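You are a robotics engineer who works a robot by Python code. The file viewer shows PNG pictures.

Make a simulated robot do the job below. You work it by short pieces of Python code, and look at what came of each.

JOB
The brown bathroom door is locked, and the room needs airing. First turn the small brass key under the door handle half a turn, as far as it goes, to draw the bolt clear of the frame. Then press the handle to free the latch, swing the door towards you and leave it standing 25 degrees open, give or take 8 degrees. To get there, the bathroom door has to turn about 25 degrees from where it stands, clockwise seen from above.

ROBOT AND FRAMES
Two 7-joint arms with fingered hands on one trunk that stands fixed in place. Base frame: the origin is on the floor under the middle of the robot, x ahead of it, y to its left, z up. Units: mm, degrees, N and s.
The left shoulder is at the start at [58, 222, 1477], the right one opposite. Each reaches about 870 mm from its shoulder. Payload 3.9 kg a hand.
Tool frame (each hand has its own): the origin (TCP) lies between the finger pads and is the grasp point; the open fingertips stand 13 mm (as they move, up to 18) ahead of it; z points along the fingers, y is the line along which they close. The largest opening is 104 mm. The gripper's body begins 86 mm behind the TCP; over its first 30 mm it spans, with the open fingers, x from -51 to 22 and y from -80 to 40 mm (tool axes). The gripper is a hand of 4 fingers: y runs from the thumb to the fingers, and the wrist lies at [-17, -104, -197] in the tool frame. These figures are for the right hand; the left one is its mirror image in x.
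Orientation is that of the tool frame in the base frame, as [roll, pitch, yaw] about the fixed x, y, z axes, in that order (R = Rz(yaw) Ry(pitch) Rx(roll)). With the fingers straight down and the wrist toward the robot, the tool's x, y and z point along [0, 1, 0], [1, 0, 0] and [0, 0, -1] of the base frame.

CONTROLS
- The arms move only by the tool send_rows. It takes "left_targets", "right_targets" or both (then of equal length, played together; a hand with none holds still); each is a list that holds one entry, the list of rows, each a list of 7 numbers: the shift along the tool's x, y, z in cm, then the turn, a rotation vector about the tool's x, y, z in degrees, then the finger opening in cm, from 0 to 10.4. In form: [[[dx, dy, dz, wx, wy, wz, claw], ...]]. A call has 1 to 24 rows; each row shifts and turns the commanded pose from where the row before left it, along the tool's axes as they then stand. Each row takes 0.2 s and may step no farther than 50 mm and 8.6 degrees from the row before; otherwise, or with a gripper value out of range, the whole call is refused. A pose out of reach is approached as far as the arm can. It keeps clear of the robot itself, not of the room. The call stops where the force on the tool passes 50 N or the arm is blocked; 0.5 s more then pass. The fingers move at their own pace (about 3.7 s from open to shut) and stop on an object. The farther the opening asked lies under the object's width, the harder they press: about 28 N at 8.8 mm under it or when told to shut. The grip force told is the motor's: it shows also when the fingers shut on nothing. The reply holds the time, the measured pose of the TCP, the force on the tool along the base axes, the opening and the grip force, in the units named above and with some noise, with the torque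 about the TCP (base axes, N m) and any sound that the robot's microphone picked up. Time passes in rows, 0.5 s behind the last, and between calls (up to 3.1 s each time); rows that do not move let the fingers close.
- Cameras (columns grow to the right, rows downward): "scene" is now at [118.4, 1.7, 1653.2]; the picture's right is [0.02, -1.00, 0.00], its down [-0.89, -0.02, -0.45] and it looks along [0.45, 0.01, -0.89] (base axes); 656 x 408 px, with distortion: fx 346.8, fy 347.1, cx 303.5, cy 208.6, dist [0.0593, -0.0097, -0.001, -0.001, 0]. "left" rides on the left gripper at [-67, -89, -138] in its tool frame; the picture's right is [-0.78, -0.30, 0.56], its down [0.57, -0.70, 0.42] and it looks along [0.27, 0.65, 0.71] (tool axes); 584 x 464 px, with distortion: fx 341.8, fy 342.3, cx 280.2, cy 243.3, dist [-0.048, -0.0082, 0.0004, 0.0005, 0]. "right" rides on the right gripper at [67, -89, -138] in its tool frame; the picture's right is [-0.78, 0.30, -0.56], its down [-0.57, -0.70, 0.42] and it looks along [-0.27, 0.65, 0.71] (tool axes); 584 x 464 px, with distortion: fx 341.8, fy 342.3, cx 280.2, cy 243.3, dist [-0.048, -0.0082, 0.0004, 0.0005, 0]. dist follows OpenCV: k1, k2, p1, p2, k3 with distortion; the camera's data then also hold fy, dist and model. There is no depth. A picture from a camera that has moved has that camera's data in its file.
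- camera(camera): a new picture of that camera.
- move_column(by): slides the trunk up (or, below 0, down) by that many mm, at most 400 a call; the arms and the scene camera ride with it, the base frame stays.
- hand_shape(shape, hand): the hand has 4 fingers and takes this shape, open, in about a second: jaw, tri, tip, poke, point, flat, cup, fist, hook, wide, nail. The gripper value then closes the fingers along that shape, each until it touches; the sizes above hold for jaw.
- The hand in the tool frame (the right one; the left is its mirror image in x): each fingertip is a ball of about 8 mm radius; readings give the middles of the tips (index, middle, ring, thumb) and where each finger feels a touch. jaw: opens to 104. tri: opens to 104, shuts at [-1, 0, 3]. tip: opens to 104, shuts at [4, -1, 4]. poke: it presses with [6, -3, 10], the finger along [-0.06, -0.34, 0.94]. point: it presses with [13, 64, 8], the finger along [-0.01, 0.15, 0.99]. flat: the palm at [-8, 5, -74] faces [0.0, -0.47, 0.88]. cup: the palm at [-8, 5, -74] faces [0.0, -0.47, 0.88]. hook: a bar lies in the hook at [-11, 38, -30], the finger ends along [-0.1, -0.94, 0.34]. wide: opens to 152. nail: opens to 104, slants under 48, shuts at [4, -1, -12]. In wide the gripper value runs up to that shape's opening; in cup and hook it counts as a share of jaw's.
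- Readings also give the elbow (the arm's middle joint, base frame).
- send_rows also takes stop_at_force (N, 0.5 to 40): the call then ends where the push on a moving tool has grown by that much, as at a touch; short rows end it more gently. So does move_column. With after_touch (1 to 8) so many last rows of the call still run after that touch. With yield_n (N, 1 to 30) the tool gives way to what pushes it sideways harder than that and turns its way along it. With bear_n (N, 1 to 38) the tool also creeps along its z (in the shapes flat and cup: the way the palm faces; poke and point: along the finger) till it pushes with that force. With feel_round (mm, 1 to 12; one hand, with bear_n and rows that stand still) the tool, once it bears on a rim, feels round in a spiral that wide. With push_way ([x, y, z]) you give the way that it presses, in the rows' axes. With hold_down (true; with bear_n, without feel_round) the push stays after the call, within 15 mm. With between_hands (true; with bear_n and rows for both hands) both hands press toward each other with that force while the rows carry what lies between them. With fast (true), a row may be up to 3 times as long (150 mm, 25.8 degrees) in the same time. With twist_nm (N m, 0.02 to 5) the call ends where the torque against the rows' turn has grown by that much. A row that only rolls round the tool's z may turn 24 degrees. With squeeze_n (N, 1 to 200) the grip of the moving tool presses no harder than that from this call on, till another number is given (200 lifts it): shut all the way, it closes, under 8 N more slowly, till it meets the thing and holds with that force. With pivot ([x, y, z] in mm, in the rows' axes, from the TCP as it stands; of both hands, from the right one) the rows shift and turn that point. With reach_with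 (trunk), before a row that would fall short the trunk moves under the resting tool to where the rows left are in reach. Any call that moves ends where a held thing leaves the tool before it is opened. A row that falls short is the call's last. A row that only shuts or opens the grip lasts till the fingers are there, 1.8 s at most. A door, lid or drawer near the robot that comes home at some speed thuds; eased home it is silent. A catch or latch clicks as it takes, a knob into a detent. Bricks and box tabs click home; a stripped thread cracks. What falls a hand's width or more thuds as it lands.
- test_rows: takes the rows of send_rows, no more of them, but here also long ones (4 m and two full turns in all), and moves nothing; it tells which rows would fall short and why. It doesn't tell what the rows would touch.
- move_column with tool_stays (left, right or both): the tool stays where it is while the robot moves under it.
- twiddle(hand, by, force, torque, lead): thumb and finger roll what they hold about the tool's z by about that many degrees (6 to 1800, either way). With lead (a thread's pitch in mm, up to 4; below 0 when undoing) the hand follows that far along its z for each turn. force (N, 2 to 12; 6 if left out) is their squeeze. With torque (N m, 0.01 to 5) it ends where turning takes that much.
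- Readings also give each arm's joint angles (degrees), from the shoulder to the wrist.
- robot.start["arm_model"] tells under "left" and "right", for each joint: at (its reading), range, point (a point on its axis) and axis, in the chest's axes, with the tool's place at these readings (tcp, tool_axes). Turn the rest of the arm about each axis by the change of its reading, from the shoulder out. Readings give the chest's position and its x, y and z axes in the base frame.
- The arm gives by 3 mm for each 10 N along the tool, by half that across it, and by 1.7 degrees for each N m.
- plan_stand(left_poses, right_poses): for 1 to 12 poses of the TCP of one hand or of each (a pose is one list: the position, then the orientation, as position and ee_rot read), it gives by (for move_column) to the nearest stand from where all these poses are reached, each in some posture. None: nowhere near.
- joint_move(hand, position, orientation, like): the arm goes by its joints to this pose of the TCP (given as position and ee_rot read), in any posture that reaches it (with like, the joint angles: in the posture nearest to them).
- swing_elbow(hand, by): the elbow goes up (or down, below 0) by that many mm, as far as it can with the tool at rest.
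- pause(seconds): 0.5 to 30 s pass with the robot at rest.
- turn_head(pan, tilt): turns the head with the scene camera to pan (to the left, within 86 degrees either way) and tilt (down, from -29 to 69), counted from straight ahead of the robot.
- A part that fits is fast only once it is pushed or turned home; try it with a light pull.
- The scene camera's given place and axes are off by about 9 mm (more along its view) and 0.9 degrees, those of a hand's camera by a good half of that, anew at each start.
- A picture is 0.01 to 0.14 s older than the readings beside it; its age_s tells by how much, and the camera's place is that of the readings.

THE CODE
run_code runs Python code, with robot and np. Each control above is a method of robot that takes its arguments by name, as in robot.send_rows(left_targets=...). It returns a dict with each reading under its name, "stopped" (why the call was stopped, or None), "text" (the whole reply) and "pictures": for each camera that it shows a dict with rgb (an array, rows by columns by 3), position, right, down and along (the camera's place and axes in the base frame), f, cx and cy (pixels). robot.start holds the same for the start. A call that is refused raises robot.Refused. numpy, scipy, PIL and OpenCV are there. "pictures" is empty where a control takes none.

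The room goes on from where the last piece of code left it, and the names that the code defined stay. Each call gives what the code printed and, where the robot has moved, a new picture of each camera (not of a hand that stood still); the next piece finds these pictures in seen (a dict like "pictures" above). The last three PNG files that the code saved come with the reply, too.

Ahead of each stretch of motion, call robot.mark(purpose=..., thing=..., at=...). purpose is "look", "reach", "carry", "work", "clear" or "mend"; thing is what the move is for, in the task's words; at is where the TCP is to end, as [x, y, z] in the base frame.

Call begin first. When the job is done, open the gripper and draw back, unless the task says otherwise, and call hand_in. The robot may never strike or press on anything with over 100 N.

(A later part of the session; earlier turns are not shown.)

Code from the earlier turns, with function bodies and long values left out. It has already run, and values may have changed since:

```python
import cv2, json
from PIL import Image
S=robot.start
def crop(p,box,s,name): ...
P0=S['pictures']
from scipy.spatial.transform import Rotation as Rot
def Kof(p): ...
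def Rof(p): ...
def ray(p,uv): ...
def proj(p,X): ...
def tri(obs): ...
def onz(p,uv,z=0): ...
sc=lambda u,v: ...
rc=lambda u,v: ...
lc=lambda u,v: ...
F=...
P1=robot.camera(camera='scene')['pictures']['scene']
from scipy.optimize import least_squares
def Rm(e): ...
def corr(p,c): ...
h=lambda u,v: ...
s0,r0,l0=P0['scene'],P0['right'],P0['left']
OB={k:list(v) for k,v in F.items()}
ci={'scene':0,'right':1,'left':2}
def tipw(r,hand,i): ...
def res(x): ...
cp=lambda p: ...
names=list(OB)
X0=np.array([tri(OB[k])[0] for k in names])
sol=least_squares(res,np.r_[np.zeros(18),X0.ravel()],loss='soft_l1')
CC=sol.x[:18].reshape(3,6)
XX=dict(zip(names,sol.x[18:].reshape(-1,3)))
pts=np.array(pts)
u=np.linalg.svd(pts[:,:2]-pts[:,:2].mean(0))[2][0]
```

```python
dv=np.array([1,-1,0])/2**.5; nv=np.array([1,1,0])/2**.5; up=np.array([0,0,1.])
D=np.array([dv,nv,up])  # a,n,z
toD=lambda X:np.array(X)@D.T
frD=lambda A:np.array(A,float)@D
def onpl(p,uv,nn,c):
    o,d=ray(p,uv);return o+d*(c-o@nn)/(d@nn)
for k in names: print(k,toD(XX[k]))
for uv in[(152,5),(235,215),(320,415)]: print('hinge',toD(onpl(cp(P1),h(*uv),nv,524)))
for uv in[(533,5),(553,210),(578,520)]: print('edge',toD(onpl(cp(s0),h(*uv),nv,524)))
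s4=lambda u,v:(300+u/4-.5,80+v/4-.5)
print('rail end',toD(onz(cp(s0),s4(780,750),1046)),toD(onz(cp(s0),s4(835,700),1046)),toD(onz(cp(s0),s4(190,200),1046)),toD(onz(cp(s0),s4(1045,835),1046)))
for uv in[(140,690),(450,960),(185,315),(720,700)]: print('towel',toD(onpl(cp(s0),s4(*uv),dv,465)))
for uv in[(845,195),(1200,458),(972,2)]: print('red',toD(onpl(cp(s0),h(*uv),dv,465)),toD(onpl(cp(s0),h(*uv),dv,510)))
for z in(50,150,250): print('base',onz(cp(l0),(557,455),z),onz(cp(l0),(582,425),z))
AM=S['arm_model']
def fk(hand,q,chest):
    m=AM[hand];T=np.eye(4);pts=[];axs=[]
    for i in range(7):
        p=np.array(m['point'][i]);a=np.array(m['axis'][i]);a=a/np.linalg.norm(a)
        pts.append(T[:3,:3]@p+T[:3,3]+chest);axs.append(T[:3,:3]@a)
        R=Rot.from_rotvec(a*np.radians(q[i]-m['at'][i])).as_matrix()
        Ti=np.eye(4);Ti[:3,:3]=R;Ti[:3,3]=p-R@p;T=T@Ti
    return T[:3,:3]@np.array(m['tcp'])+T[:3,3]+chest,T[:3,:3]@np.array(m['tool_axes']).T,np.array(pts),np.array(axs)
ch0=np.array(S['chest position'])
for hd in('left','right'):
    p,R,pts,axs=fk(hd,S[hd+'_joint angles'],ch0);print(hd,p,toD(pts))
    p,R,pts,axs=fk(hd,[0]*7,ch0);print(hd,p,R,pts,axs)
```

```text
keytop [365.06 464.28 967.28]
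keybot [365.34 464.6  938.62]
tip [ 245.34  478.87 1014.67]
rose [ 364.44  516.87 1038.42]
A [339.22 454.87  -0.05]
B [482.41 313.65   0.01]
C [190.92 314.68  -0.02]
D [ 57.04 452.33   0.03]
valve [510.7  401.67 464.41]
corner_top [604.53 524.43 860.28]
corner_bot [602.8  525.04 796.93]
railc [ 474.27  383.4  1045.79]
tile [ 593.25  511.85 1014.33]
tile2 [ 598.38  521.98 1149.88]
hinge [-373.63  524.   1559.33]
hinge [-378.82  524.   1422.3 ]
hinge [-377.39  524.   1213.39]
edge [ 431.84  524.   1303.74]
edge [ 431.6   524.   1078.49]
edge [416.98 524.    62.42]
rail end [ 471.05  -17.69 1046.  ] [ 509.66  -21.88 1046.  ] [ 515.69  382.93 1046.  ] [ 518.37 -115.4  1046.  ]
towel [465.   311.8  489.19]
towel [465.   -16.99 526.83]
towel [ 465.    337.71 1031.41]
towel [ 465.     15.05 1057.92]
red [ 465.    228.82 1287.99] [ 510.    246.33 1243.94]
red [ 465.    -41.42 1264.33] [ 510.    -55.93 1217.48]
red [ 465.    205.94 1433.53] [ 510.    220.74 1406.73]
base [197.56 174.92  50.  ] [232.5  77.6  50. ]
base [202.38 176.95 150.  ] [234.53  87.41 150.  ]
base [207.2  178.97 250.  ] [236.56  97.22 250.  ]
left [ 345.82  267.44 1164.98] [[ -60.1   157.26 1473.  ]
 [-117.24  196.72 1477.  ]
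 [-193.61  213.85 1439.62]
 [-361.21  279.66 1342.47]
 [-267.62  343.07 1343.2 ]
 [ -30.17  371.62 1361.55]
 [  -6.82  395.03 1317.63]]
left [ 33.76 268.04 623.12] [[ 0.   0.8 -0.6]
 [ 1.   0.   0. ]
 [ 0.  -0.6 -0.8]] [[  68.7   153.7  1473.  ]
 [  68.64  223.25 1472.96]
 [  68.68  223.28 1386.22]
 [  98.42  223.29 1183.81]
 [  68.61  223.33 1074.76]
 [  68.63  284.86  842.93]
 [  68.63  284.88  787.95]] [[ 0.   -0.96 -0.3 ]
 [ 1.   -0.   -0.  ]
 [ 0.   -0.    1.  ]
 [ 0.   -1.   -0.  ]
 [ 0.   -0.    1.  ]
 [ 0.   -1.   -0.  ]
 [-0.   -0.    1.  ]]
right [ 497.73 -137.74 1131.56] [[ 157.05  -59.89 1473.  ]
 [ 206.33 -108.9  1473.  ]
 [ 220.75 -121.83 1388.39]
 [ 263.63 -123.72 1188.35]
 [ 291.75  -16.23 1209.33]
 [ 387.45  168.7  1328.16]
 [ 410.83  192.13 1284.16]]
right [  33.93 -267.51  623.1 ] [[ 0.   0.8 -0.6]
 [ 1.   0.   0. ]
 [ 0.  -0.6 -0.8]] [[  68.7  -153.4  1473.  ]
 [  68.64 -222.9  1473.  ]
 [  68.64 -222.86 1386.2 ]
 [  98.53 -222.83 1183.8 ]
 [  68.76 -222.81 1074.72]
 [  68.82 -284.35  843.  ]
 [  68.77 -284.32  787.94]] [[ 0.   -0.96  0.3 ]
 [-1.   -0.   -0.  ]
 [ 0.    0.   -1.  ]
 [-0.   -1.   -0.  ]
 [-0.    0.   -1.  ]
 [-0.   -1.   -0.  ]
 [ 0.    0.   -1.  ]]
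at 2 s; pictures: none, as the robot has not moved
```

```python
rv=lambda a,deg:Rot.from_rotvec(np.array(a,float)/np.linalg.norm(a)*np.radians(deg)).as_matrix()
def ik(hand,P,R,q0,chest,it=60,cen=0.0):
    q=np.array(q0,float);lo,hi=np.array(AM[hand]['range']).T
    for k in range(it):
        p,Rc,pts,axs=fk(hand,q,chest)
        e=np.r_[(P-p)/300,Rot.from_matrix(R@Rc.T).as_rotvec()]
        if np.linalg.norm(e)<1e-3 and k>0: break
        J=np.vstack([np.cross(axs,p-pts).T/300,axs.T])
        free=np.ones(7,bool)
        for _ in range(3):
            Jf=J*free;dq=np.degrees(Jf.T@np.linalg.solve(Jf@Jf.T+1e-3*np.eye(6),e))
            bad=((q<=lo+1e-6)&(dq<0))|((q>=hi-1e-6)&(dq>0))
            if not bad.any():break
            free&=~bad
        if cen and k==0:
            N=np.eye(7)-np.linalg.pinv(J)@J;dq+=N@(cen*((lo+hi)/2-q))
        dq*=min(1,20/max(1e-9,abs(dq).max()));q=np.clip(q+dq,lo,hi)
    return q,np.linalg.norm(e)
def sols(hand,P,R,chest,N=40,seed=0):
    rg=np.random.default_rng(seed);lo,hi=np.array(AM[hand]['range']).T;out=[]
    for i in range(N):
        q,e=ik(hand,P,R,lo+(hi-lo)*rg.uniform(.1,.9,7),chest)
        if e<2e-3: out.append(q)
    return out
def spheres(hand,q,chest):
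    p,R,pts,axs=fk(hand,q,chest);s=1 if hand=='right' else -1
    fe=pts[4]+axs[4]*((pts[5]-pts[4])@axs[4]);o=[]
    for a,b,r,nm in((pts[1],pts[3],55,'upper'),(pts[3],pts[4],52,'elbow'),(pts[4],fe,40,'fore'),(pts[5],pts[5]+(pts[5]-fe)*.25,42,'wrist'),(pts[5],pts[6]+(pts[6]-pts[5])*.8,40,'wr2')):
        for t in np.linspace(0,1,5): o.append((a+(b-a)*t,r,nm))
    o.append((p+R@[67*s,-89,-138],25,'cam'))
    for v in([0,20,-86],[-28*s,20,-86],[-15*s,-20,-110]): o.append((p+R@v,26,'hand'))
    return o
HG=np.array([-377,524.])
def clear(hand,q,chest,ang=0):
    best={}
    nn=np.array([np.sin(np.radians(ang)),np.cos(np.radians(ang))]);dd=np.array([nn[1],-nn[0]])
    for c,r,nm in spheres(hand,q,chest):
        A=toD(c);box=lambda lo,hi,A=A:np.linalg.norm(np.maximum(0,np.maximum(np.array(lo)-A,A-np.array(hi))))
        B=np.array([(A[:2]-HG)@dd,(A[:2]-HG)@nn,A[2]])
        for k,dst in(('rail',box([460,-30,480],[600,392,1060])),('red',box([465,-55,1250],[600,240,1460])),('rad',500-A[0]),('door',box([0,0,0],[803,45,2100],B))):
            if k not in best or dst-r<best[k][0]: best[k]=(round(dst-r),nm)
    return best
KEY=frD([365,476,953])
def keyR(hand,phi,th=20,al=0):
    R0=np.array([up,dv,nv]).T if hand=='right' else np.array([-up,-dv,nv]).T
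    return rv(nv,phi)@R0@rv([0,1,0],al)@rv([1,0,0],th)
for hand in('right','left'):
  for dz in(-100,-250):
    ch=ch0+[0,0,dz];print(hand,dz)
    ss=sols(hand,KEY,keyR(hand,-90),ch,14)
    for q in sorted(ss,key=lambda q:q[1]):
        ends=[]
        for sg in(1,-1):
            qq=q
            for ph in np.arange(10,91,10): qq,e=ik(hand,KEY,keyR(hand,-90+sg*ph),qq,ch)
            ends.append((qq,e))
        if max(ends[0][1],ends[1][1])<3e-3:
            print(' ',ends[0][0].round(),q.round(),ends[1][0].round(),[min(clear(hand,x,ch).values()) for x in(ends[0][0],q,ends[1][0])])
```

```text
right -100
  [  6. -23.  -1.  51. -43.  31. 105.] [ 19. -23.  23.  37. -71.  63.  29.] [ 11. -18.   9.  51. -93.  59. -34.] [(22, 'hand'), (23, 'wrist'), (14, 'wrist')]
  [  6. -17. -13.  54. -25.  26.  98.] [ 15. -12.  -9.  40. -38.  54.  24.] [ 12.  -5. -17.  52. -64.  47. -37.] [(22, 'hand'), (22, 'wrist'), (13, 'wrist')]
right -250
  [ -7. -23. -18. 100.  38. -20.  30.] [  0. -23.  -2.  98.  82. -46. -95.] [   4.   -7.  -16.  104.   67.  -49. -154.] [(22, 'hand'), (33, 'fore'), (15, 'wrist')]
  [ -2. -12. -21.  83. -68.   8. 146.] [  3. -20.  -4.  76. -74.  44.  56.] [  7.  -7. -11.  82. -95.  48.  -1.] [(22, 'hand'), (28, 'wrist'), (22, 'wrist')]
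  [ -1.  -8. -28.  88. -30.  -1. 113.] [  4.  -9. -17.  78. -54.  34.  50.] [ 10.   4. -22.  82. -81.  38.  -1.] [(22, 'hand'), (26, 'wrist'), (22, 'wrist')]
  [ 13.  19. -33.  99. 152.  14. -40.] [  6.   3. -18.  98. 109. -24. -98.] [  12.   14.  -30.  105.   77.  -30. -145.] [(22, 'hand'), (29, 'fore'), (14, 'wrist')]
  [ -3. -16. -17.  82. -77.  12. 151.] [  81.   32. -127.   78.  -67.  -74.  172.] [  98.   27. -142.   84.  -70.  -63.   98.] [(22, 'hand'), (-40, 'fore'), (-35, 'fore')]
  [ -3. -16. -17.  82. -77.  12. 151.] [  43.   38.  -71.   78. -113.  -40.  172.] [  51.   45.  -72.   88. -138.  -19.  113.] [(22, 'hand'), (-52, 'elbow'), (-49, 'elbow')]
  [ -3. -16. -17.  82. -77.  12. 151.] [  43.   38.  -71.   78. -113.  -40.  172.] [  51.   45.  -72.   88. -138.  -19.  113.] [(22, 'hand'), (-52, 'elbow'), (-49, 'elbow')]
left -100
left -250
  [  23.  -20.  -22.   49.  -95.  -99. -166.] [ 17. -23. -22.  62. -87. -79. -89.] [ 11. -11. -32.  73. -94. -65.   2.] [(19, 'wrist'), (36, 'wrist'), (22, 'hand')]
  [  23.  -20.  -22.   49.  -96.  -99. -166.] [ 17. -23. -22.  62. -87. -79. -89.] [ 11. -11. -32.  73. -94. -65.   2.] [(19, 'wrist'), (36, 'wrist'), (22, 'hand')]
  [  28.  -13.  -36.   49.  -79. -106. -166.] [ 21. -15. -33.  63. -73. -86. -88.] [ 15.  -5. -39.  74. -85. -71.   2.] [(19, 'wrist'), (36, 'wrist'), (22, 'hand')]
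  [  35.   -4.  -55.   52.  -55. -115. -163.] [ 28.  -5. -46.  65. -56. -95. -84.] [ 21.   2. -47.  74. -74. -78.   4.] [(18, 'wrist'), (35, 'wrist'), (22, 'hand')]
  [ 33.  -3. -44.  73. 109. 115.  -7.] [ 39.   7. -49.  83. 139. 107.  84.] [ 26.   9. -47.  96. 117.  86. 166.] [(20, 'wrist'), (35, 'wrist'), (22, 'hand')]
at 2 s; pictures: none, as the robot has not moved
```

```python
eul=lambda R:Rot.from_matrix(R).as_euler('xyz',degrees=True)
pose=lambda P,R:[float(v) for v in np.r_[P,eul(R)]]
HW=frD([HG[0],HG[1],0]);SP=frD([364.5,472,1038])
def hpose(beta,gam=0,yaw=0,press=0,ang=0,G=frD([295,472,1032])):
    b=np.radians(beta);y=nv*np.sin(b)+up*np.cos(b);z=nv*np.cos(b)-up*np.sin(b)
    R=rv(up,yaw)@np.array([np.cross(y,z),y,z]).T@rv([0,1,0],gam)
    A=rv(nv,-press);P=SP+A@(G-SP);R=A@R
    B=rv(up,-ang);return HW+B@(P-HW),B@R
import time
for hand in('right','left'):
  for beta in(0,30,50,70):
    for gam in(-45,-25,0,25,45):
        P,R=hpose(beta,gam,ang=25)
        try: o=robot.plan_stand(**{hand+'_poses':[pose(P,R)]});t=o['text']
        except Exception as e: t=str(e)
        print(hand,beta,gam,(P+R@[-17 if hand=='right' else 17,-104,-197]).round(),t[:150].replace('\n',' | '))
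im=cv2.resize(np.array(s0['rgb']).astype(np.uint8),None,fx=2,fy=2)
for hd in('left','right'):
    for c,r_,nm in spheres(hd,S[hd+'_joint angles'],ch0):
        z=(c-s0['position'])@s0['along']
        if z>150 and nm!='upper':
            uv=proj(cp(s0),c)[0]*2
            if abs(uv).max()<1600: cv2.circle(im,tuple(int(v) for v in uv),int(2*347*r_/z),(0,255,0),1)
Image.fromarray(im).save('a.png')
```

```text
right 0 -45 [ 99.  56. 928.] by: -200.0
right 0 -25 [ 87. -12. 928.] by: -100.0
right 0 0 [106. -96. 928.] by: -100.0
right 0 25 [ 158. -163.  928.] by: -100.0
right 0 45 [ 217. -198.  928.] by: -100.0
right 30 -45 [  69.   45. 1018.] by: -100.0
right 30 -25 [  62.  -21. 1035.] by: 0.0
right 30 0 [  82. -104. 1040.] by: 0.0
right 30 25 [ 130. -173. 1028.] by: 0.0
right 30 45 [ 184. -210. 1006.] by: 0.0
right 50 -45 [  75.   47. 1081.] by: 0.0
right 50 -25 [  75.  -16. 1107.] by: 0.0
right 50 0 [  97.  -99. 1116.] by: 0.0
right 50 25 [ 140. -170. 1096.] by: 0.0
right 50 45 [ 185. -210. 1063.] by: 0.0
right 70 -45 [ 101.   56. 1139.] by: 0.0
right 70 -25 [ 110.   -4. 1171.] by: 0.0
right 70 0 [ 136.  -85. 1182.] by: 0.0
right 70 25 [ 172. -158. 1157.] by: 0.0
right 70 45 [ 204. -203. 1116.] by: 0.0
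left 0 -45 [114.  87. 928.] by: -100.0
left 0 -25 [ 90.  22. 928.] by: -100.0
left 0 0 [ 94. -64. 928.] by: -200.0
left 0 25 [ 134. -139.  928.] by: -200.0
left 0 45 [ 186. -184.  928.] by: -500.0
left 30 -45 [  81.   75. 1006.] by: 0.0
left 30 -25 [  63.   12. 1028.] by: 0.0
left 30 0 [  70.  -72. 1040.] by: -100.0
left 30 25 [ 108. -149. 1035.] by: -100.0
left 30 45 [ 156. -194. 1018.] by: None
left 50 -45 [  81.   75. 1063.] by: 0.0
left 50 -25 [  73.   16. 1096.] by: 0.0
left 50 0 [  85.  -67. 1116.] by: 0.0
left 50 25 [ 121. -144. 1107.] by: -100.0
left 50 45 [ 162. -192. 1081.] by: None
left 70 -45 [ 100.   82. 1116.] by: 0.0
left 70 -25 [ 104.   27. 1157.] by: 0.0
left 70 0 [ 124.  -53. 1182.] by: 0.0
left 70 25 [ 157. -131. 1171.] by: 0.0
left 70 45 [ 188. -183. 1139.] by: -400.0
at 2 s; pictures: scene, a.png
```

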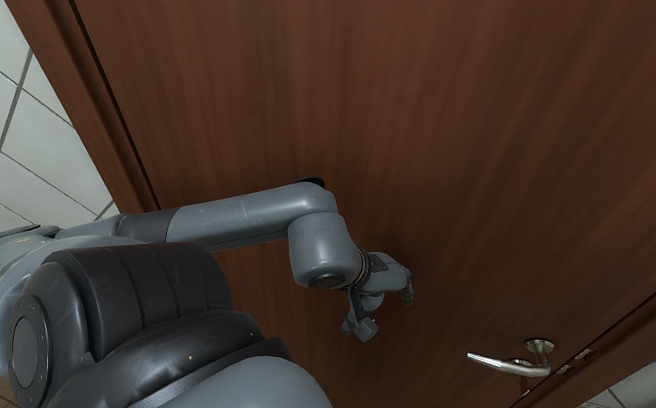

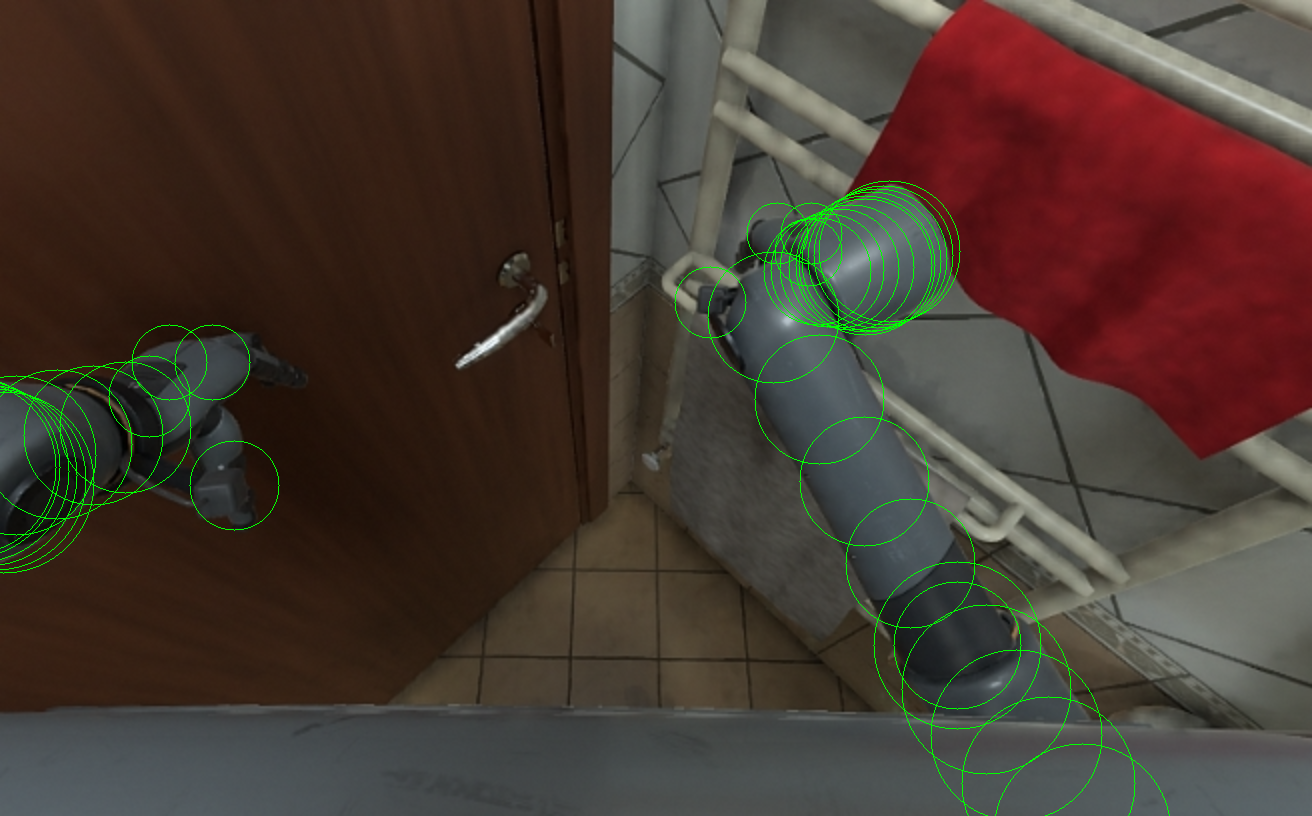

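```python
def rows_between(P0_,R0_,wps,claws):
    rows=[];P,R=np.array(P0_,float),R0_
    if np.isscalar(claws): claws=[claws]*len(wps)
    for (P2,R2),c in zip(wps,claws):
        rows.append([float(v) for v in np.r_[R.T@(P2-P)/10,Rot.from_matrix(R.T@R2).as_rotvec(degrees=True),c]]);P,R=P2,R2
    return rows
cur=lambda r,hd:(np.array(r[hd+'_position'],float),Rm(r[hd+'_ee_rot']))
Pr,Rr=cur(S,'right');Pl,Rl=cur(S,'left')
for beta,gam in((30,0),(50,0),(50,25),(70,0),(70,25)):
    w=[hpose(beta,gam),hpose(beta,gam,press=35)]+[hpose(beta,gam,ang=a) for a in(5,10,15,20,25,30,35)]
    print(beta,gam,robot.test_rows(right_targets=[rows_between(Pr,Rr,w,5)])['text'])
for beta,gam in((30,0),(50,0),(50,-25),(70,0),(70,-25)):
    w=[hpose(beta,gam),hpose(beta,gam,press=35)]+[hpose(beta,gam,ang=a) for a in(5,10,15,20,25,30,35)]
    print('L',beta,gam,robot.test_rows(left_targets=[rows_between(Pl,Rl,w,5)])['text'])
```

```text
30 0 right hand would fall short: row 9 (row 9: the arm would meet the robot's body; short by 29.0 mm and 2.0 degrees; no clear posture reaches the last pose from here; it does with the tool turned by [7.0, 1.0, 13.0] degrees about the base axes; with reach_with the robot looks for a place from which the rows are in reach)
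right fingertips at the last pose, as now bent (base frame): [[197.0, -16.0, 1082.0], [202.0, -39.0, 1083.0], [203.0, -63.0, 1084.0], [139.0, -39.0, 980.0]]
50 0 right hand would fall short: row 9 (row 9: the arm would meet the robot's body; short by 9.0 mm and 1.0 degrees; the last pose is in reach with the trunk moved by -750.0 mm; with reach_with the robot looks for a place from which the rows are in reach)
right fingertips at the last pose, as now bent (base frame): [[212.0, -13.0, 1068.0], [218.0, -36.0, 1068.0], [218.0, -60.0, 1071.0], [123.0, -41.0, 994.0]]
50 25 every row is in reach
right fingertips at the last pose, as now bent (base frame): [[209.0, -14.0, 1073.0], [220.0, -33.0, 1065.0], [227.0, -55.0, 1059.0], [123.0, -41.0, 994.0]]
70 0 every row is in reach
right fingertips at the last pose, as now bent (base frame): [[221.0, -12.0, 1050.0], [226.0, -34.0, 1050.0], [228.0, -58.0, 1053.0], [112.0, -43.0, 1012.0]]
70 25 every row is in reach
right fingertips at the last pose, as now bent (base frame): [[219.0, -12.0, 1055.0], [227.0, -31.0, 1045.0], [232.0, -54.0, 1039.0], [112.0, -43.0, 1011.0]]
L 30 0 left hand would fall short: row 1, 2, 3, 4, 5, 6, 7, 8, 9 (row 1: joint 1, 2 at its end (1 is at the shoulder); short by 219.0 mm and 58.0 degrees; no clear posture reaches the last pose from here; with reach_with the robot looks for a place from which the rows are in reach)
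left fingertips at the last pose, as now bent (base frame): [[203.0, -40.0, 1082.0], [201.0, -18.0, 1082.0], [193.0, 5.0, 1084.0], [141.0, -39.0, 979.0]]
L 50 0 left hand would fall short: row 1, 2, 3, 4, 5, 6, 7, 8, 9 (row 1: joint 1, 2 at its end (1 is at the shoulder); short by 211.0 mm and 46.0 degrees; no clear posture reaches the last pose from here; it does with the tool turned by [-5.0, 30.0, 0.0] degrees about the base axes; with reach_with the robot looks for a place from which the rows are in reach)
left fingertips at the last pose, as now bent (base frame): [[219.0, -38.0, 1067.0], [216.0, -15.0, 1067.0], [209.0, 8.0, 1070.0], [125.0, -42.0, 993.0]]
L 50 -25 left hand would fall short: row 1, 2, 3, 4, 5, 6, 7, 8, 9 (row 1: joint 4, 5 at its end (1 is at the shoulder); short by 211.0 mm and 44.0 degrees; the last pose is in reach with the trunk moved by -800.0 mm; with reach_with the robot looks for a place from which the rows are in reach)
left fingertips at the last pose, as now bent (base frame): [[215.0, -38.0, 1072.0], [219.0, -17.0, 1064.0], [219.0, 7.0, 1059.0], [125.0, -42.0, 993.0]]
L 70 0 left hand would fall short: row 9 (row 9: the arm would meet the robot's body; short by 58.0 mm and 5.0 degrees; no clear posture reaches the last pose from here; it does with the tool turned by [-3.0, 15.0, 0.0] degrees about the base axes; with reach_with the robot looks for a place from which the rows are in reach)
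left fingertips at the last pose, as now bent (base frame): [[227.0, -36.0, 1049.0], [224.0, -13.0, 1049.0], [219.0, 10.0, 1053.0], [114.0, -44.0, 1011.0]]
L 70 -25 left hand would fall short: row 1, 2, 3, 4, 5, 9 (row 1: joint 5 at its end (1 is at the shoulder); short by 181.0 mm and 33.0 degrees; another posture of the arm reaches the last pose; with reach_with the robot looks for a place from which the rows are in reach)
left fingertips at the last pose, as now bent (base frame): [[226.0, -37.0, 1054.0], [227.0, -16.0, 1044.0], [225.0, 8.0, 1038.0], [114.0, -44.0, 1010.0]]
at 2 s; pictures: scene
```

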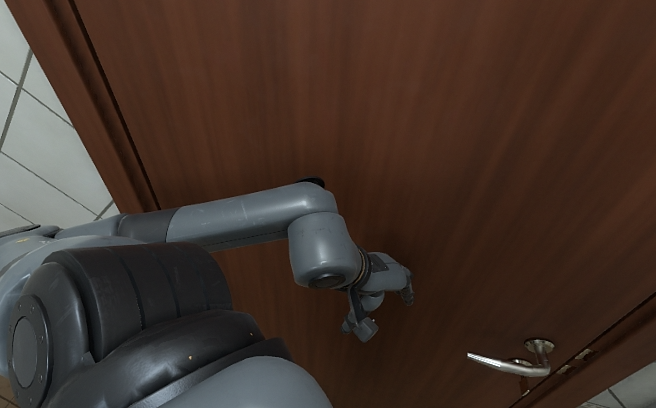

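```python
def slerp(Ra,Rb,t): return Ra@Rot.from_rotvec(t*Rot.from_matrix(Ra.T@Rb).as_rotvec()).as_matrix()
def bez(Ps,t):
    Ps=[np.array(p,float) for p in Ps]
    while len(Ps)>1: Ps=[a+(b-a)*t for a,b in zip(Ps,Ps[1:])]
    return Ps[0]
def ease(N,k=3):
    v=np.minimum(np.minimum(np.arange(1,N+1),np.arange(N,0,-1)),k).astype(float);return np.cumsum(v)/v.sum()
def sim(hand,q,wps,chest,ang=0,every=3):
    for i,(P,R) in enumerate(wps):
        q,e=ik(hand,P,R,q,chest)
        if i%every==every-1 or i==len(wps)-1:
            an=ang if np.isscalar(ang) else ang[i]
            print(i,toD(P).round(),q.round(),round(e,3),clear(hand,q,chest,an))
    return q
DZ=-140
Rk=keyR('right',0);Ppre=frD([365,476-100,953-DZ])
print(np.degrees(Rot.from_matrix(Rr.T@Rk).magnitude()))
ts=ease(22)
wr=[(bez([Pr,frD([385,270,1150]),frD([360,350,1130]),Ppre],t),slerp(Rr,Rk,t)) for t in ts]
q=sim('right',S['right_joint angles'],wr,ch0)
q=sim('right',q,[(KEY,Rk)]+[(KEY,keyR('right',-p)) for p in range(10,181,10)],ch0+[0,0,DZ])
for P,R in wr[:10]: print(toD(P+R@[-35,60,0]).round(),toD(P+R@[0,-60,0]).round())
qt=np.array([-35,25,10,85,-137,50,-154.]);p,R,pts,_=fk('left',qt,ch0);print(p,eul(R),pts,clear('left',qt,ch0,30))
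Plt=np.array([85,290,820.]);Rlt=rv([0,1,0],0)@Rl
wl=[(bez([Pl,[230,280,1000],Plt],t),slerp(Rl,Rlt,t)) for t in ts]
sim('left',S['left_joint angles'],wl,ch0,30)
rowsR=rows_between(Pr,Rr,wr,list(np.linspace(10,4.5,22)));rowsL=rows_between(Pl,Rl,wl,10.4)
print(robot.test_rows(right_targets=[rowsR],left_targets=[rowsL])['text'])
```

```text
92.66395253188006
2 [ 433.  262. 1136.] [ -3.  11. -26. 124.  -4. -79.  33.] 0.0 {'rail': (131, 'hand'), 'red': (3, 'hand'), 'rad': (0, 'hand'), 'door': (235, 'hand')}
5 [ 409.  277. 1138.] [-10.   7. -25. 127.  -1. -70.  37.] 0.0 {'rail': (123, 'hand'), 'red': (16, 'hand'), 'rad': (16, 'hand'), 'door': (237, 'hand')}
8 [ 391.  297. 1137.] [-15.   3. -25. 126.   4. -58.  39.] 0.0 {'rail': (106, 'hand'), 'red': (33, 'hand'), 'rad': (28, 'hand'), 'door': (234, 'hand')}
11 [ 378.  319. 1131.] [-19.   0. -24. 122.  11. -45.  40.] 0.0 {'rail': (84, 'hand'), 'red': (49, 'wrist'), 'rad': (39, 'hand'), 'door': (227, 'hand')}
14 [ 369.  341. 1121.] [-20.  -1. -24. 117.  21. -31.  39.] 0.0 {'rail': (58, 'hand'), 'red': (79, 'wrist'), 'rad': (48, 'hand'), 'door': (217, 'hand')}
17 [ 365.  361. 1108.] [-17.   3. -26. 109.  37. -15.  38.] 0.0 {'rail': (33, 'hand'), 'red': (114, 'hand'), 'rad': (55, 'hand'), 'door': (206, 'hand')}
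20 [ 365.  375. 1095.] [ -9.  13. -34. 100.  54.   6.  41.] 0.0 {'rail': (21, 'hand'), 'red': (136, 'cam'), 'rad': (60, 'hand'), 'door': (197, 'hand')}
21 [ 365.  376. 1093.] [ -8.  15. -36.  99.  55.   9.  42.] 0.0 {'rail': (21, 'hand'), 'red': (138, 'cam'), 'rad': (61, 'hand'), 'door': (196, 'hand')}
2 [365. 476. 953.] [ 10.   7. -41.  77.  50.  20.  33.] 0.0 {'rail': (15, 'hand'), 'red': (181, 'upper'), 'rad': (54, 'hand'), 'door': (96, 'hand')}
5 [365. 476. 953.] [ 14.  10. -47.  72.  39.  30.  20.] 0.0 {'rail': (18, 'hand'), 'red': (169, 'upper'), 'rad': (57, 'hand'), 'door': (96, 'hand')}
8 [365. 476. 953.] [ 17.  12. -50.  68.  28.  36.   5.] 0.0 {'rail': (26, 'wrist'), 'red': (160, 'upper'), 'rad': (66, 'wrist'), 'door': (96, 'hand')}
11 [365. 476. 953.] [ 19.  14. -52.  67.  16.  38. -12.] 0.0 {'rail': (11, 'wrist'), 'red': (152, 'upper'), 'rad': (51, 'wrist'), 'door': (96, 'hand')}
14 [365. 476. 953.] [ 20.  17. -52.  68.   5.  35. -30.] 0.0 {'rail': (4, 'wrist'), 'red': (145, 'upper'), 'rad': (44, 'wrist'), 'door': (96, 'hand')}
17 [365. 476. 953.] [ 20.  19. -53.  71.  -7.  28. -47.] 0.0 {'rail': (7, 'wrist'), 'red': (141, 'upper'), 'rad': (47, 'wrist'), 'door': (96, 'hand')}
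18 [365. 476. 953.] [ 20.  19. -53.  71. -12.  26. -53.] 0.0 {'rail': (10, 'wrist'), 'red': (140, 'upper'), 'rad': (50, 'wrist'), 'door': (96, 'hand')}
[ 516.  274. 1132.] [ 406.  215. 1132.]
[ 510.  275. 1132.] [ 399.  217. 1133.]
[ 501.  278. 1132.] [ 389.  221. 1134.]
[ 492.  281. 1132.] [ 380.  227. 1134.]
[ 484.  285. 1131.] [ 371.  233. 1135.]
[ 477.  290. 1129.] [ 363.  239. 1134.]
[ 470.  296. 1127.] [ 356.  246. 1134.]
[ 464.  302. 1124.] [ 349.  254. 1133.]
[ 458.  309. 1121.] [ 342.  262. 1131.]
[ 452.  316. 1118.] [ 336.  271. 1130.]
[220.85 371.14 838.75] [-146.93    9.21  145.19] [[  68.7   153.7  1473.  ]
 [  56.84  222.14 1476.55]
 [   7.58  254.24 1412.78]
 [ -83.04  338.76 1249.99]
 [ -18.34  387.8  1171.32]
 [ 189.29  417.08 1054.87]
 [ 198.66  415.16 1000.73]] {'rail': (503, 'cam'), 'red': (527, 'upper'), 'rad': (542, 'cam'), 'door': (-42, 'wrist')}
2 [  37.  419. 1132.] [ -45.   52.   16.  143. -142.   57. -155.] 0.0 {'rail': (414, 'hand'), 'red': (423, 'cam'), 'rad': (422, 'hand'), 'door': (-42, 'wrist')}
5 [   9.  396. 1082.] [ -53.   50.   11.  141. -150.   46. -157.] 0.0 {'rail': (424, 'hand'), 'red': (450, 'cam'), 'rad': (451, 'hand'), 'door': (-40, 'fore')}
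8 [ -20.  372. 1031.] [ -59.   47.    5.  136. -157.   35. -158.] 0.0 {'rail': (443, 'hand'), 'red': (483, 'cam'), 'rad': (480, 'hand'), 'door': (-40, 'wr2')}
11 [-50. 347. 979.] [ -61.   44.   -1.  128. -163.   25. -159.] 0.0 {'rail': (470, 'hand'), 'red': (521, 'hand'), 'rad': (510, 'hand'), 'door': (-26, 'hand')}
14 [-81. 320. 927.] [ -61.   39.   -5.  118. -164.   15. -164.] 0.0 {'rail': (501, 'hand'), 'red': (530, 'upper'), 'rad': (541, 'hand'), 'door': (-24, 'hand')}
17 [-112.  293.  874.] [ -60.   36.   -9.  106. -164.    4. -168.] 0.0 {'rail': (532, 'hand'), 'red': (530, 'upper'), 'rad': (565, 'upper'), 'door': (15, 'hand')}
20 [-141.  268.  826.] [ -56.   34.  -13.   93. -164.   -5. -170.] 0.0 {'rail': (561, 'hand'), 'red': (530, 'upper'), 'rad': (564, 'upper'), 'door': (51, 'hand')}
21 [-145.  265.  820.] [ -55.   34.  -14.   91. -164.   -7. -170.] 0.0 {'rail': (565, 'hand'), 'red': (530, 'upper'), 'rad': (564, 'upper'), 'door': (56, 'hand')}
every row is in reach
left fingertips at the last pose, as now bent (base frame): [[145.0, 277.0, 817.0], [146.0, 300.0, 816.0], [146.0, 324.0, 820.0], [26.0, 289.0, 819.0]]
right fingertips at the last pose, as now bent (base frame): [[577.0, -14.0, 1105.0], [578.0, -14.0, 1082.0], [576.0, -17.0, 1058.0], [468.0, 34.0, 1093.0]]
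at 2 s; pictures: scene
```

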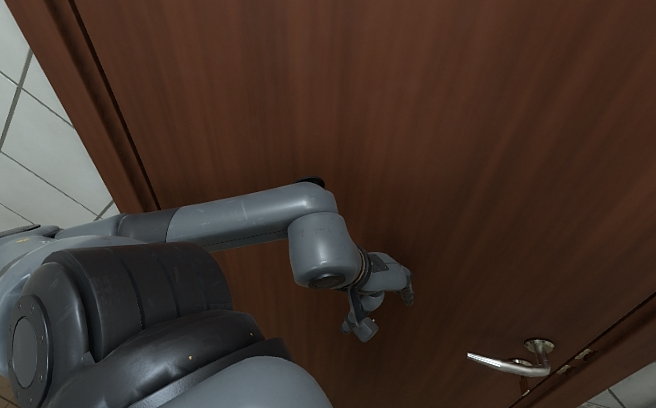

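```python
def show(r,hands=('right',)):
    print('t',r.get('t'),'stopped',r['stopped'])
    for hd in hands:
        print(hd,'D',toD(r[hd+'_position']),'pos',r[hd+'_position'],'rot',r[hd+'_ee_rot'],'\n F(D)',toD(r[hd+'_contact_force']),'T(D)',toD(r[hd+'_torque']),'w',r[hd+'_grip_width'],'ff',r[hd+'_finger_force'],'\n q',r[hd+'_joint angles'],'elbow',toD(r[hd+'_elbow']),'\n tips',r[hd+'_fingertips'])
    print('chest',r['chest position'],{k:v for k,v in r.items() if k not in S})
KR=lambda phi:rv(up,-5)@keyR('right',phi)
Rk=KR(0);Ppre=frD([355,386,953-DZ])
wr=[(bez([Pr,frD([375,270,1150]),frD([350,350,1130]),Ppre],t),slerp(Rr,Rk,t)) for t in ts]
rowsR=rows_between(Pr,Rr,wr,list(np.maximum(3.2,np.linspace(9.8,-1,22))))
t=robot.test_rows(right_targets=[rowsR],left_targets=[rowsL])['text'];print(t)
assert 'every row' in t
robot.mark(purpose="look",thing="small brass key",at=S['right_position'])
robot.turn_head(pan=10,tilt=52)
robot.mark(purpose="reach",thing="small brass key",at=KEY.tolist())
r=robot.send_rows(right_targets=[rowsR],left_targets=[rowsL]);show(r,('right','left'))
for hd in('right','left'): print(clear(hd,r[hd+'_joint angles'],np.array(r['chest position'])+[0,0,DZ],30 if hd=='left' else 0))
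```

```text
every row is in reach
left fingertips at the last pose, as now bent (base frame): [[145.0, 277.0, 817.0], [146.0, 300.0, 816.0], [146.0, 324.0, 820.0], [26.0, 289.0, 819.0]]
right fingertips at the last pose, as now bent (base frame): [[575.0, -5.0, 1105.0], [576.0, -4.0, 1082.0], [573.0, -7.0, 1058.0], [471.0, 53.0, 1094.0]]
t 8.0 stopped None
right D [ 352.99  384.95 1093.9 ] pos [521.8, 22.6, 1093.9] rot [-76.8, -89.8, -43.1] 
 F(D) [ 0.49 -0.21 -0.5 ] T(D) [-0.02 -0.02  0.01] w 31.2 ff 0.2 
 q [-15.3, -2.0, -31.0, 91.6, 12.3, 10.8, 69.4] elbow [ 149.69 -125.37 1188.9 ] 
 tips [[9.6, 23.8, 4.0], [-10.5, 24.4, 3.6], [-31.7, 23.9, -0.6], [-0.6, -25.3, 2.5]]
left D [-143.12  263.61  821.3 ] pos [85.2, 287.6, 821.3] rot [179.9, 0.0, 90.0] 
 F(D) [0.28 0.42 0.  ] T(D) [ 0.01 -0.02  0.  ] w 103.6 ff 0.0 
 q [-55.6, 33.5, -13.8, 91.3, -165.0, -6.4, -169.5] elbow [-356.95  128.69 1328.6 ] 
 tips [[-11.6, 58.9, 3.4], [11.2, 59.5, 4.7], [34.3, 60.4, 0.2], [-0.5, -60.4, 1.2]]
chest [-1.1, 0.3, 1473.2] {"left joints allow a turn about the tool's z of": [50.0, -20.0], "right joints allow a turn about the tool's z of": [10.0, -310.0]}
{'rail': (39, 'hand'), 'red': (214, 'upper'), 'rad': (79, 'hand'), 'door': (192, 'hand')}
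{'rail': (564, 'hand'), 'red': (529, 'upper'), 'rad': (564, 'upper'), 'door': (57, 'hand')}
at 8 s; pictures: scene, right, left
```

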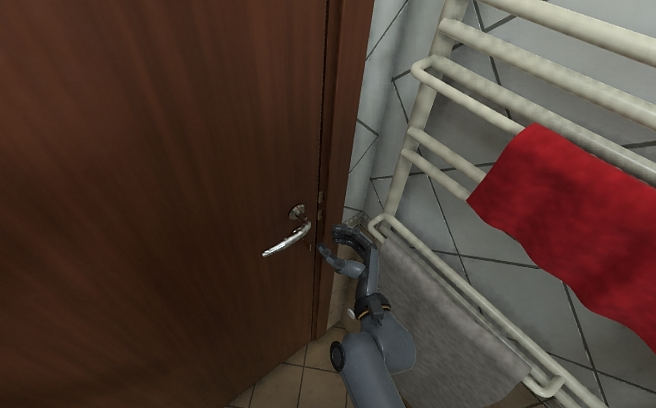

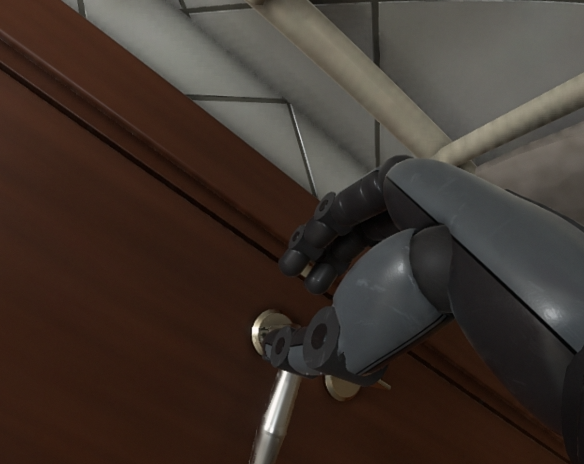

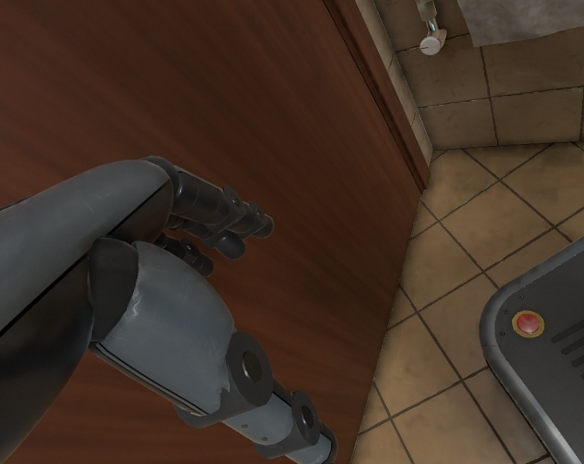

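```python
def grab(d):
    o={}
    for k,p in d.items(): p=dict(p);p['nm']=k;o[k]=p
    return o
P2=grab(seen);r2=r
r=robot.move_column(by=DZ);show(r);r3=r
P3=grab({k:robot.camera(camera=k)['pictures'][k] for k in('scene','right')})
crop(P2['right'],(230,290,410,464),5,'a.png')
crop(P3['right'],(130,160,350,400),4,'b.png')
crop(P3['scene'],(230,140,400,290),6,'c.png')
```

```text
t 10.3 stopped None
right D [354.12 384.95 953.3 ] pos [522.6, 21.8, 953.3] rot [-100.4, -89.8, -19.5] 
 F(D) [-0.07  0.35 -0.1 ] T(D) [-0.   -0.01 -0.02] w 31.2 ff 0.0 
 q [-15.3, -1.9, -31.1, 91.9, 12.8, 10.5, 69.0] elbow [ 150.9 -127.  1049.3] 
 tips [[9.6, 23.8, 4.0], [-10.5, 24.4, 3.6], [-31.7, 23.9, -0.6], [-0.6, -25.3, 2.5]]
chest [0.7, 0.5, 1332.5] {}
at 10 s; pictures: scene, right, left, a.png, b.png, c.png
```

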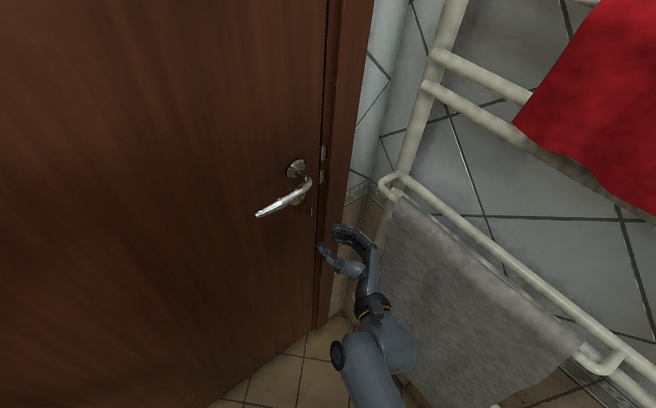

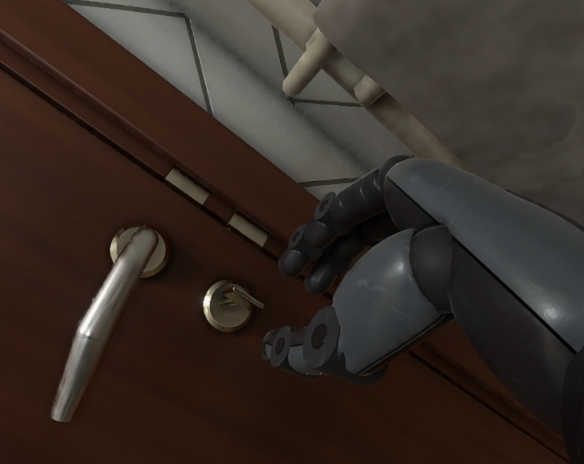

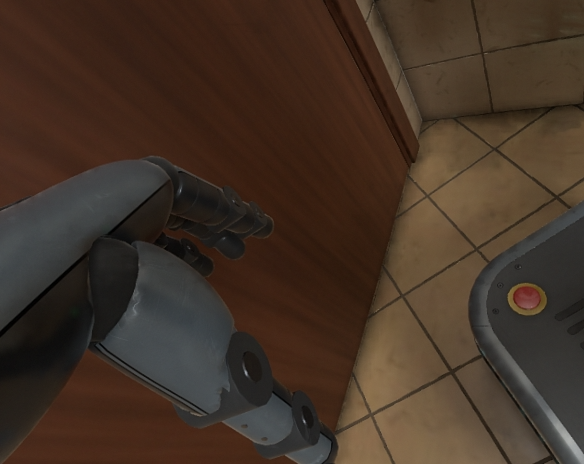

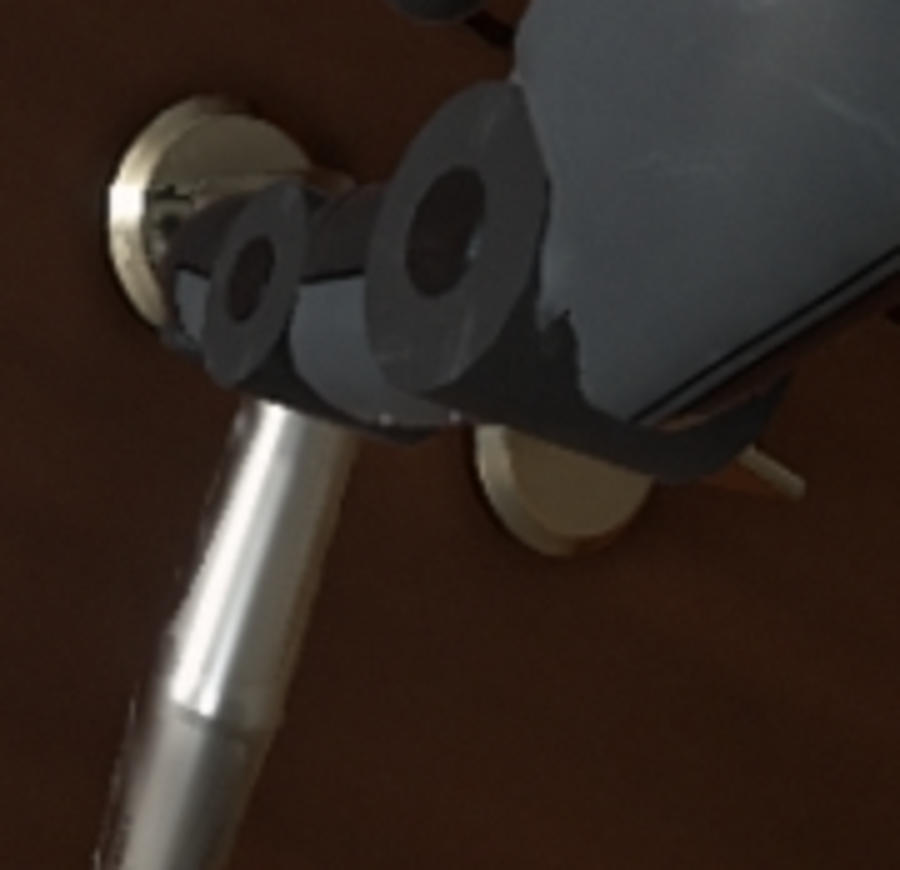

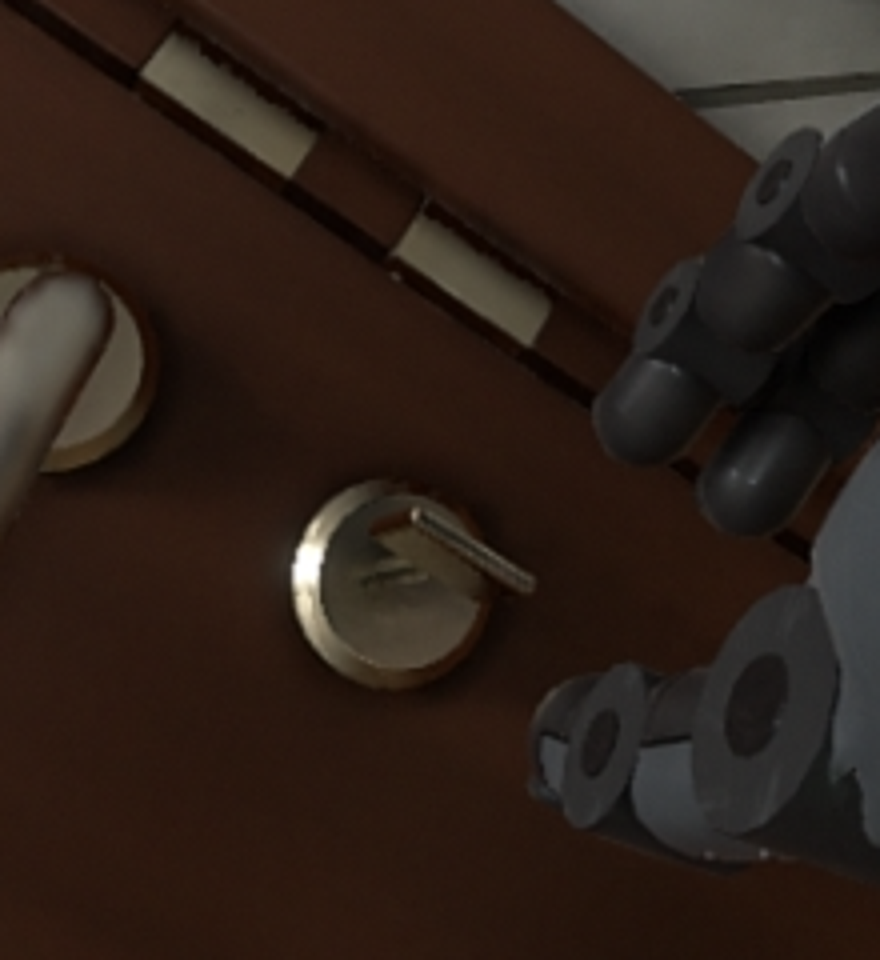

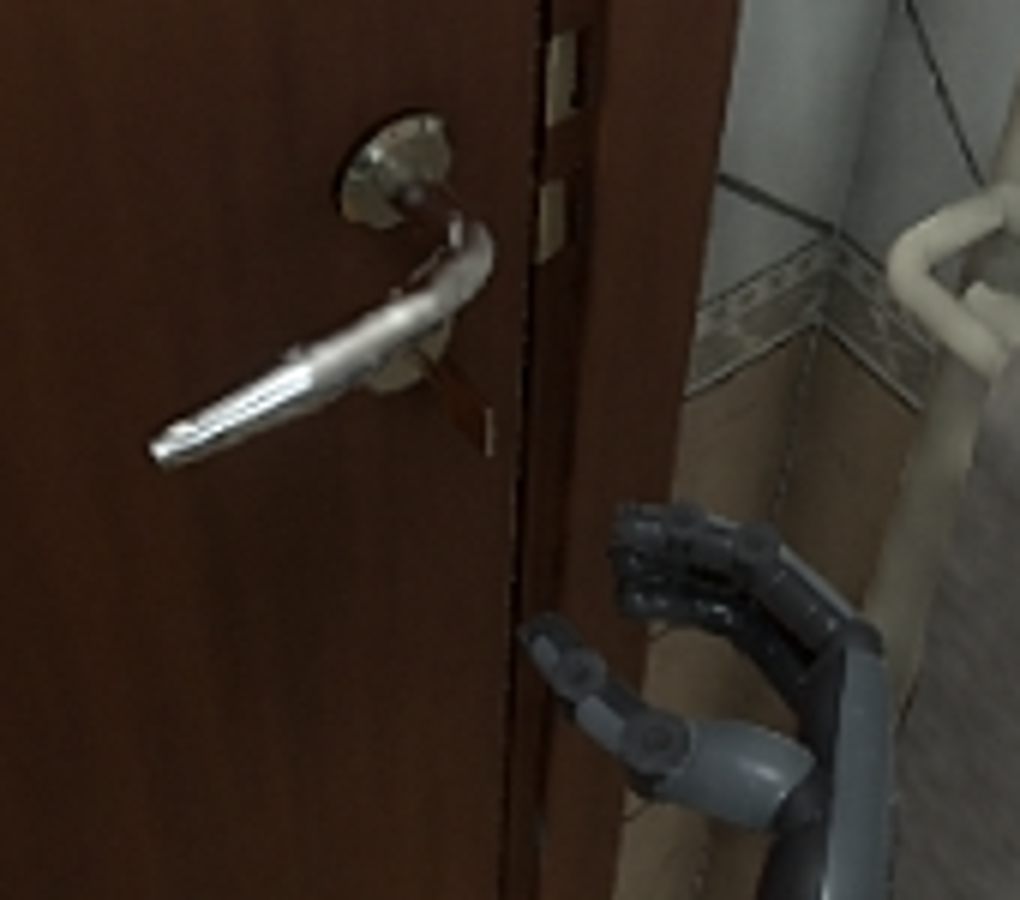

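```python
r3c=lambda u,v:(P3['right'],(130+u/4-.5,160+v/4-.5))
r2c=lambda u,v:(P2['right'],(230+u/5-.5,290+v/5-.5))
s3c=lambda u,v:(P3['scene'],(230+u/6-.5,140+v/6-.5))
OB['keytop']+=[r3c(416,516),s3c(488,411)];OB['keybot']+=[r3c(531,587),r2c(800,490),s3c(490,455)]
OB['tip']+=[(P3['right'],(60.5,418)),s3c(158,455)]
OB['corner_top']+=[s3c(833,232)];OB['corner_bot']+=[s3c(818,325)]
OB['p1']=[r3c(140,72),rc(622,180)];OB['p2']=[r3c(290,178),rc(574,356)];OB['p3']=[r3c(391,254),rc(542,463)];OB['p4']=[r3c(530,346),rc(510,595)]
OB['krose']=[r3c(402,580),rc(158,590)]
OB['tile']+=[(P2['right'],(376,1))] if False else []
OB['tile2']+=[(P2['right'],(288.5,101)),(P3['right'],(186,15))]
names=list(OB);X0=np.array([tri(OB[k])[0] for k in names])
FT=[(r3c(640,420),tipw(r3,'right',0)),(r3c(745,490),tipw(r3,'right',1))]
def res2(x):
    C=x[:18].reshape(3,6);o=list(res(x))
    for (p,uv),X in FT: o+=list((proj(corr(p,C[ci[p['nm']]]),X)[0]-uv)/3)
    return np.array(o)
for f in(res,res2):
    sol=least_squares(f,np.r_[np.zeros(18),X0.ravel()],loss='soft_l1')
    CC=sol.x[:18].reshape(3,6);print(CC,sol.cost)
    XX=dict(zip(names,sol.x[18:].reshape(-1,3)))
    for k in ['keytop','keybot','krose','rose','tip','p1','p2','p3','p4','railc']: print(k,toD(XX[k]),[np.round(proj(cp(p),XX[k])[0]-uv,1).tolist() for p,uv in OB[k]])
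    print([proj(cp(p),X)[0]-uv for (p,uv),X in FT])
print('inner top corner',toD(onz(cp(P3['right']),r3c(372,530)[1],XX['keytop'][2])))
crop(P3['right'],(20,200,220,440),4,'a.png')
```

```text
[[ 4.6  -2.72 -5.03  0.57  0.31  0.6 ]
 [-3.97 -0.1  -9.57 -0.64 -0.43  0.24]
 [ 1.63  0.47  0.15 -0.04  0.05  0.08]] 26.078027005929947
keytop [363.4  461.01 969.08] [[-0.2, 0.2], [-0.3, 0.6], [-0.3, 0.0], [0.1, -0.2], [0.1, -0.2], [0.3, -0.8]]
keybot [363.8  460.5  942.56] [[0.3, 0.2], [-0.0, 0.1], [0.2, -0.9], [1.8, -0.5], [0.7, 0.2], [-1.4, 1.0], [0.0, -0.3]]
krose [363.12 511.51 952.26] [[-0.2, 0.3], [0.3, 0.1]]
rose [ 363.62  513.36 1039.21] [[0.6, 0.1], [0.0, -0.2], [-0.4, 0.1], [-0.1, 1.0]]
tip [ 242.61  473.76 1019.3 ] [[-0.5, -0.2], [0.3, 0.2], [-0.5, 0.2], [0.0, -0.4], [-0.4, 0.2]]
p1 [ 430.2   519.84 1060.57] [[0.2, -0.2], [-0.2, -0.1]]
p2 [ 429.94  519.01 1020.31] [[0.2, -0.3], [-0.3, -0.1]]
p3 [429.21 519.16 991.29] [[0.3, -0.4], [-0.5, -0.2]]
p4 [429.92 518.67 951.03] [[0.1, -0.1], [-0.1, -0.0]]
railc [ 467.18  377.29 1052.56] [[-0.2, 0.3], [0.1, -0.1]]
[array([ 1.27, -0.8 ]), array([ 1.56, -0.86])]
[[ 4.9  -2.87 -5.57  0.6   0.31  0.6 ]
 [-3.18 -0.33 -8.83 -0.62 -0.46  0.22]
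 [ 1.44  0.39  0.38 -0.02  0.06  0.05]] 26.14176826119249
keytop [364.38 461.68 968.4 ] [[-0.2, 0.1], [-0.3, 0.6], [-0.3, 0.0], [0.1, -0.2], [0.0, -0.2], [0.3, -0.8]]
keybot [364.78 461.15 941.84] [[0.3, 0.2], [-0.0, 0.1], [0.2, -0.9], [1.8, -0.4], [0.7, 0.2], [-1.6, 1.0], [0.0, -0.3]]
krose [364.08 512.27 951.57] [[-0.2, 0.3], [0.4, 0.1]]
rose [ 364.57  514.14 1038.7 ] [[0.6, 0.1], [0.0, -0.2], [-0.3, 0.1], [-0.1, 0.9]]
tip [ 243.33  474.48 1018.63] [[-0.5, -0.2], [0.3, 0.2], [-0.5, 0.2], [0.0, -0.4], [-0.4, 0.2]]
p1 [ 431.28  520.65 1060.11] [[0.2, -0.2], [-0.2, -0.1]]
p2 [ 431.02  519.81 1019.78] [[0.2, -0.3], [-0.3, -0.1]]
p3 [430.29 519.95 990.7 ] [[0.3, -0.4], [-0.5, -0.2]]
p4 [431.   519.45 950.38] [[0.1, -0.1], [-0.1, -0.0]]
railc [ 468.26  377.65 1052.34] [[-0.1, 0.2], [0.1, -0.0]]
[array([ 0.07, -0.19]), array([ 0.49, -0.19])]
inner top corner [364.05 487.5  968.4 ]
at 10 s; pictures: a.png
```

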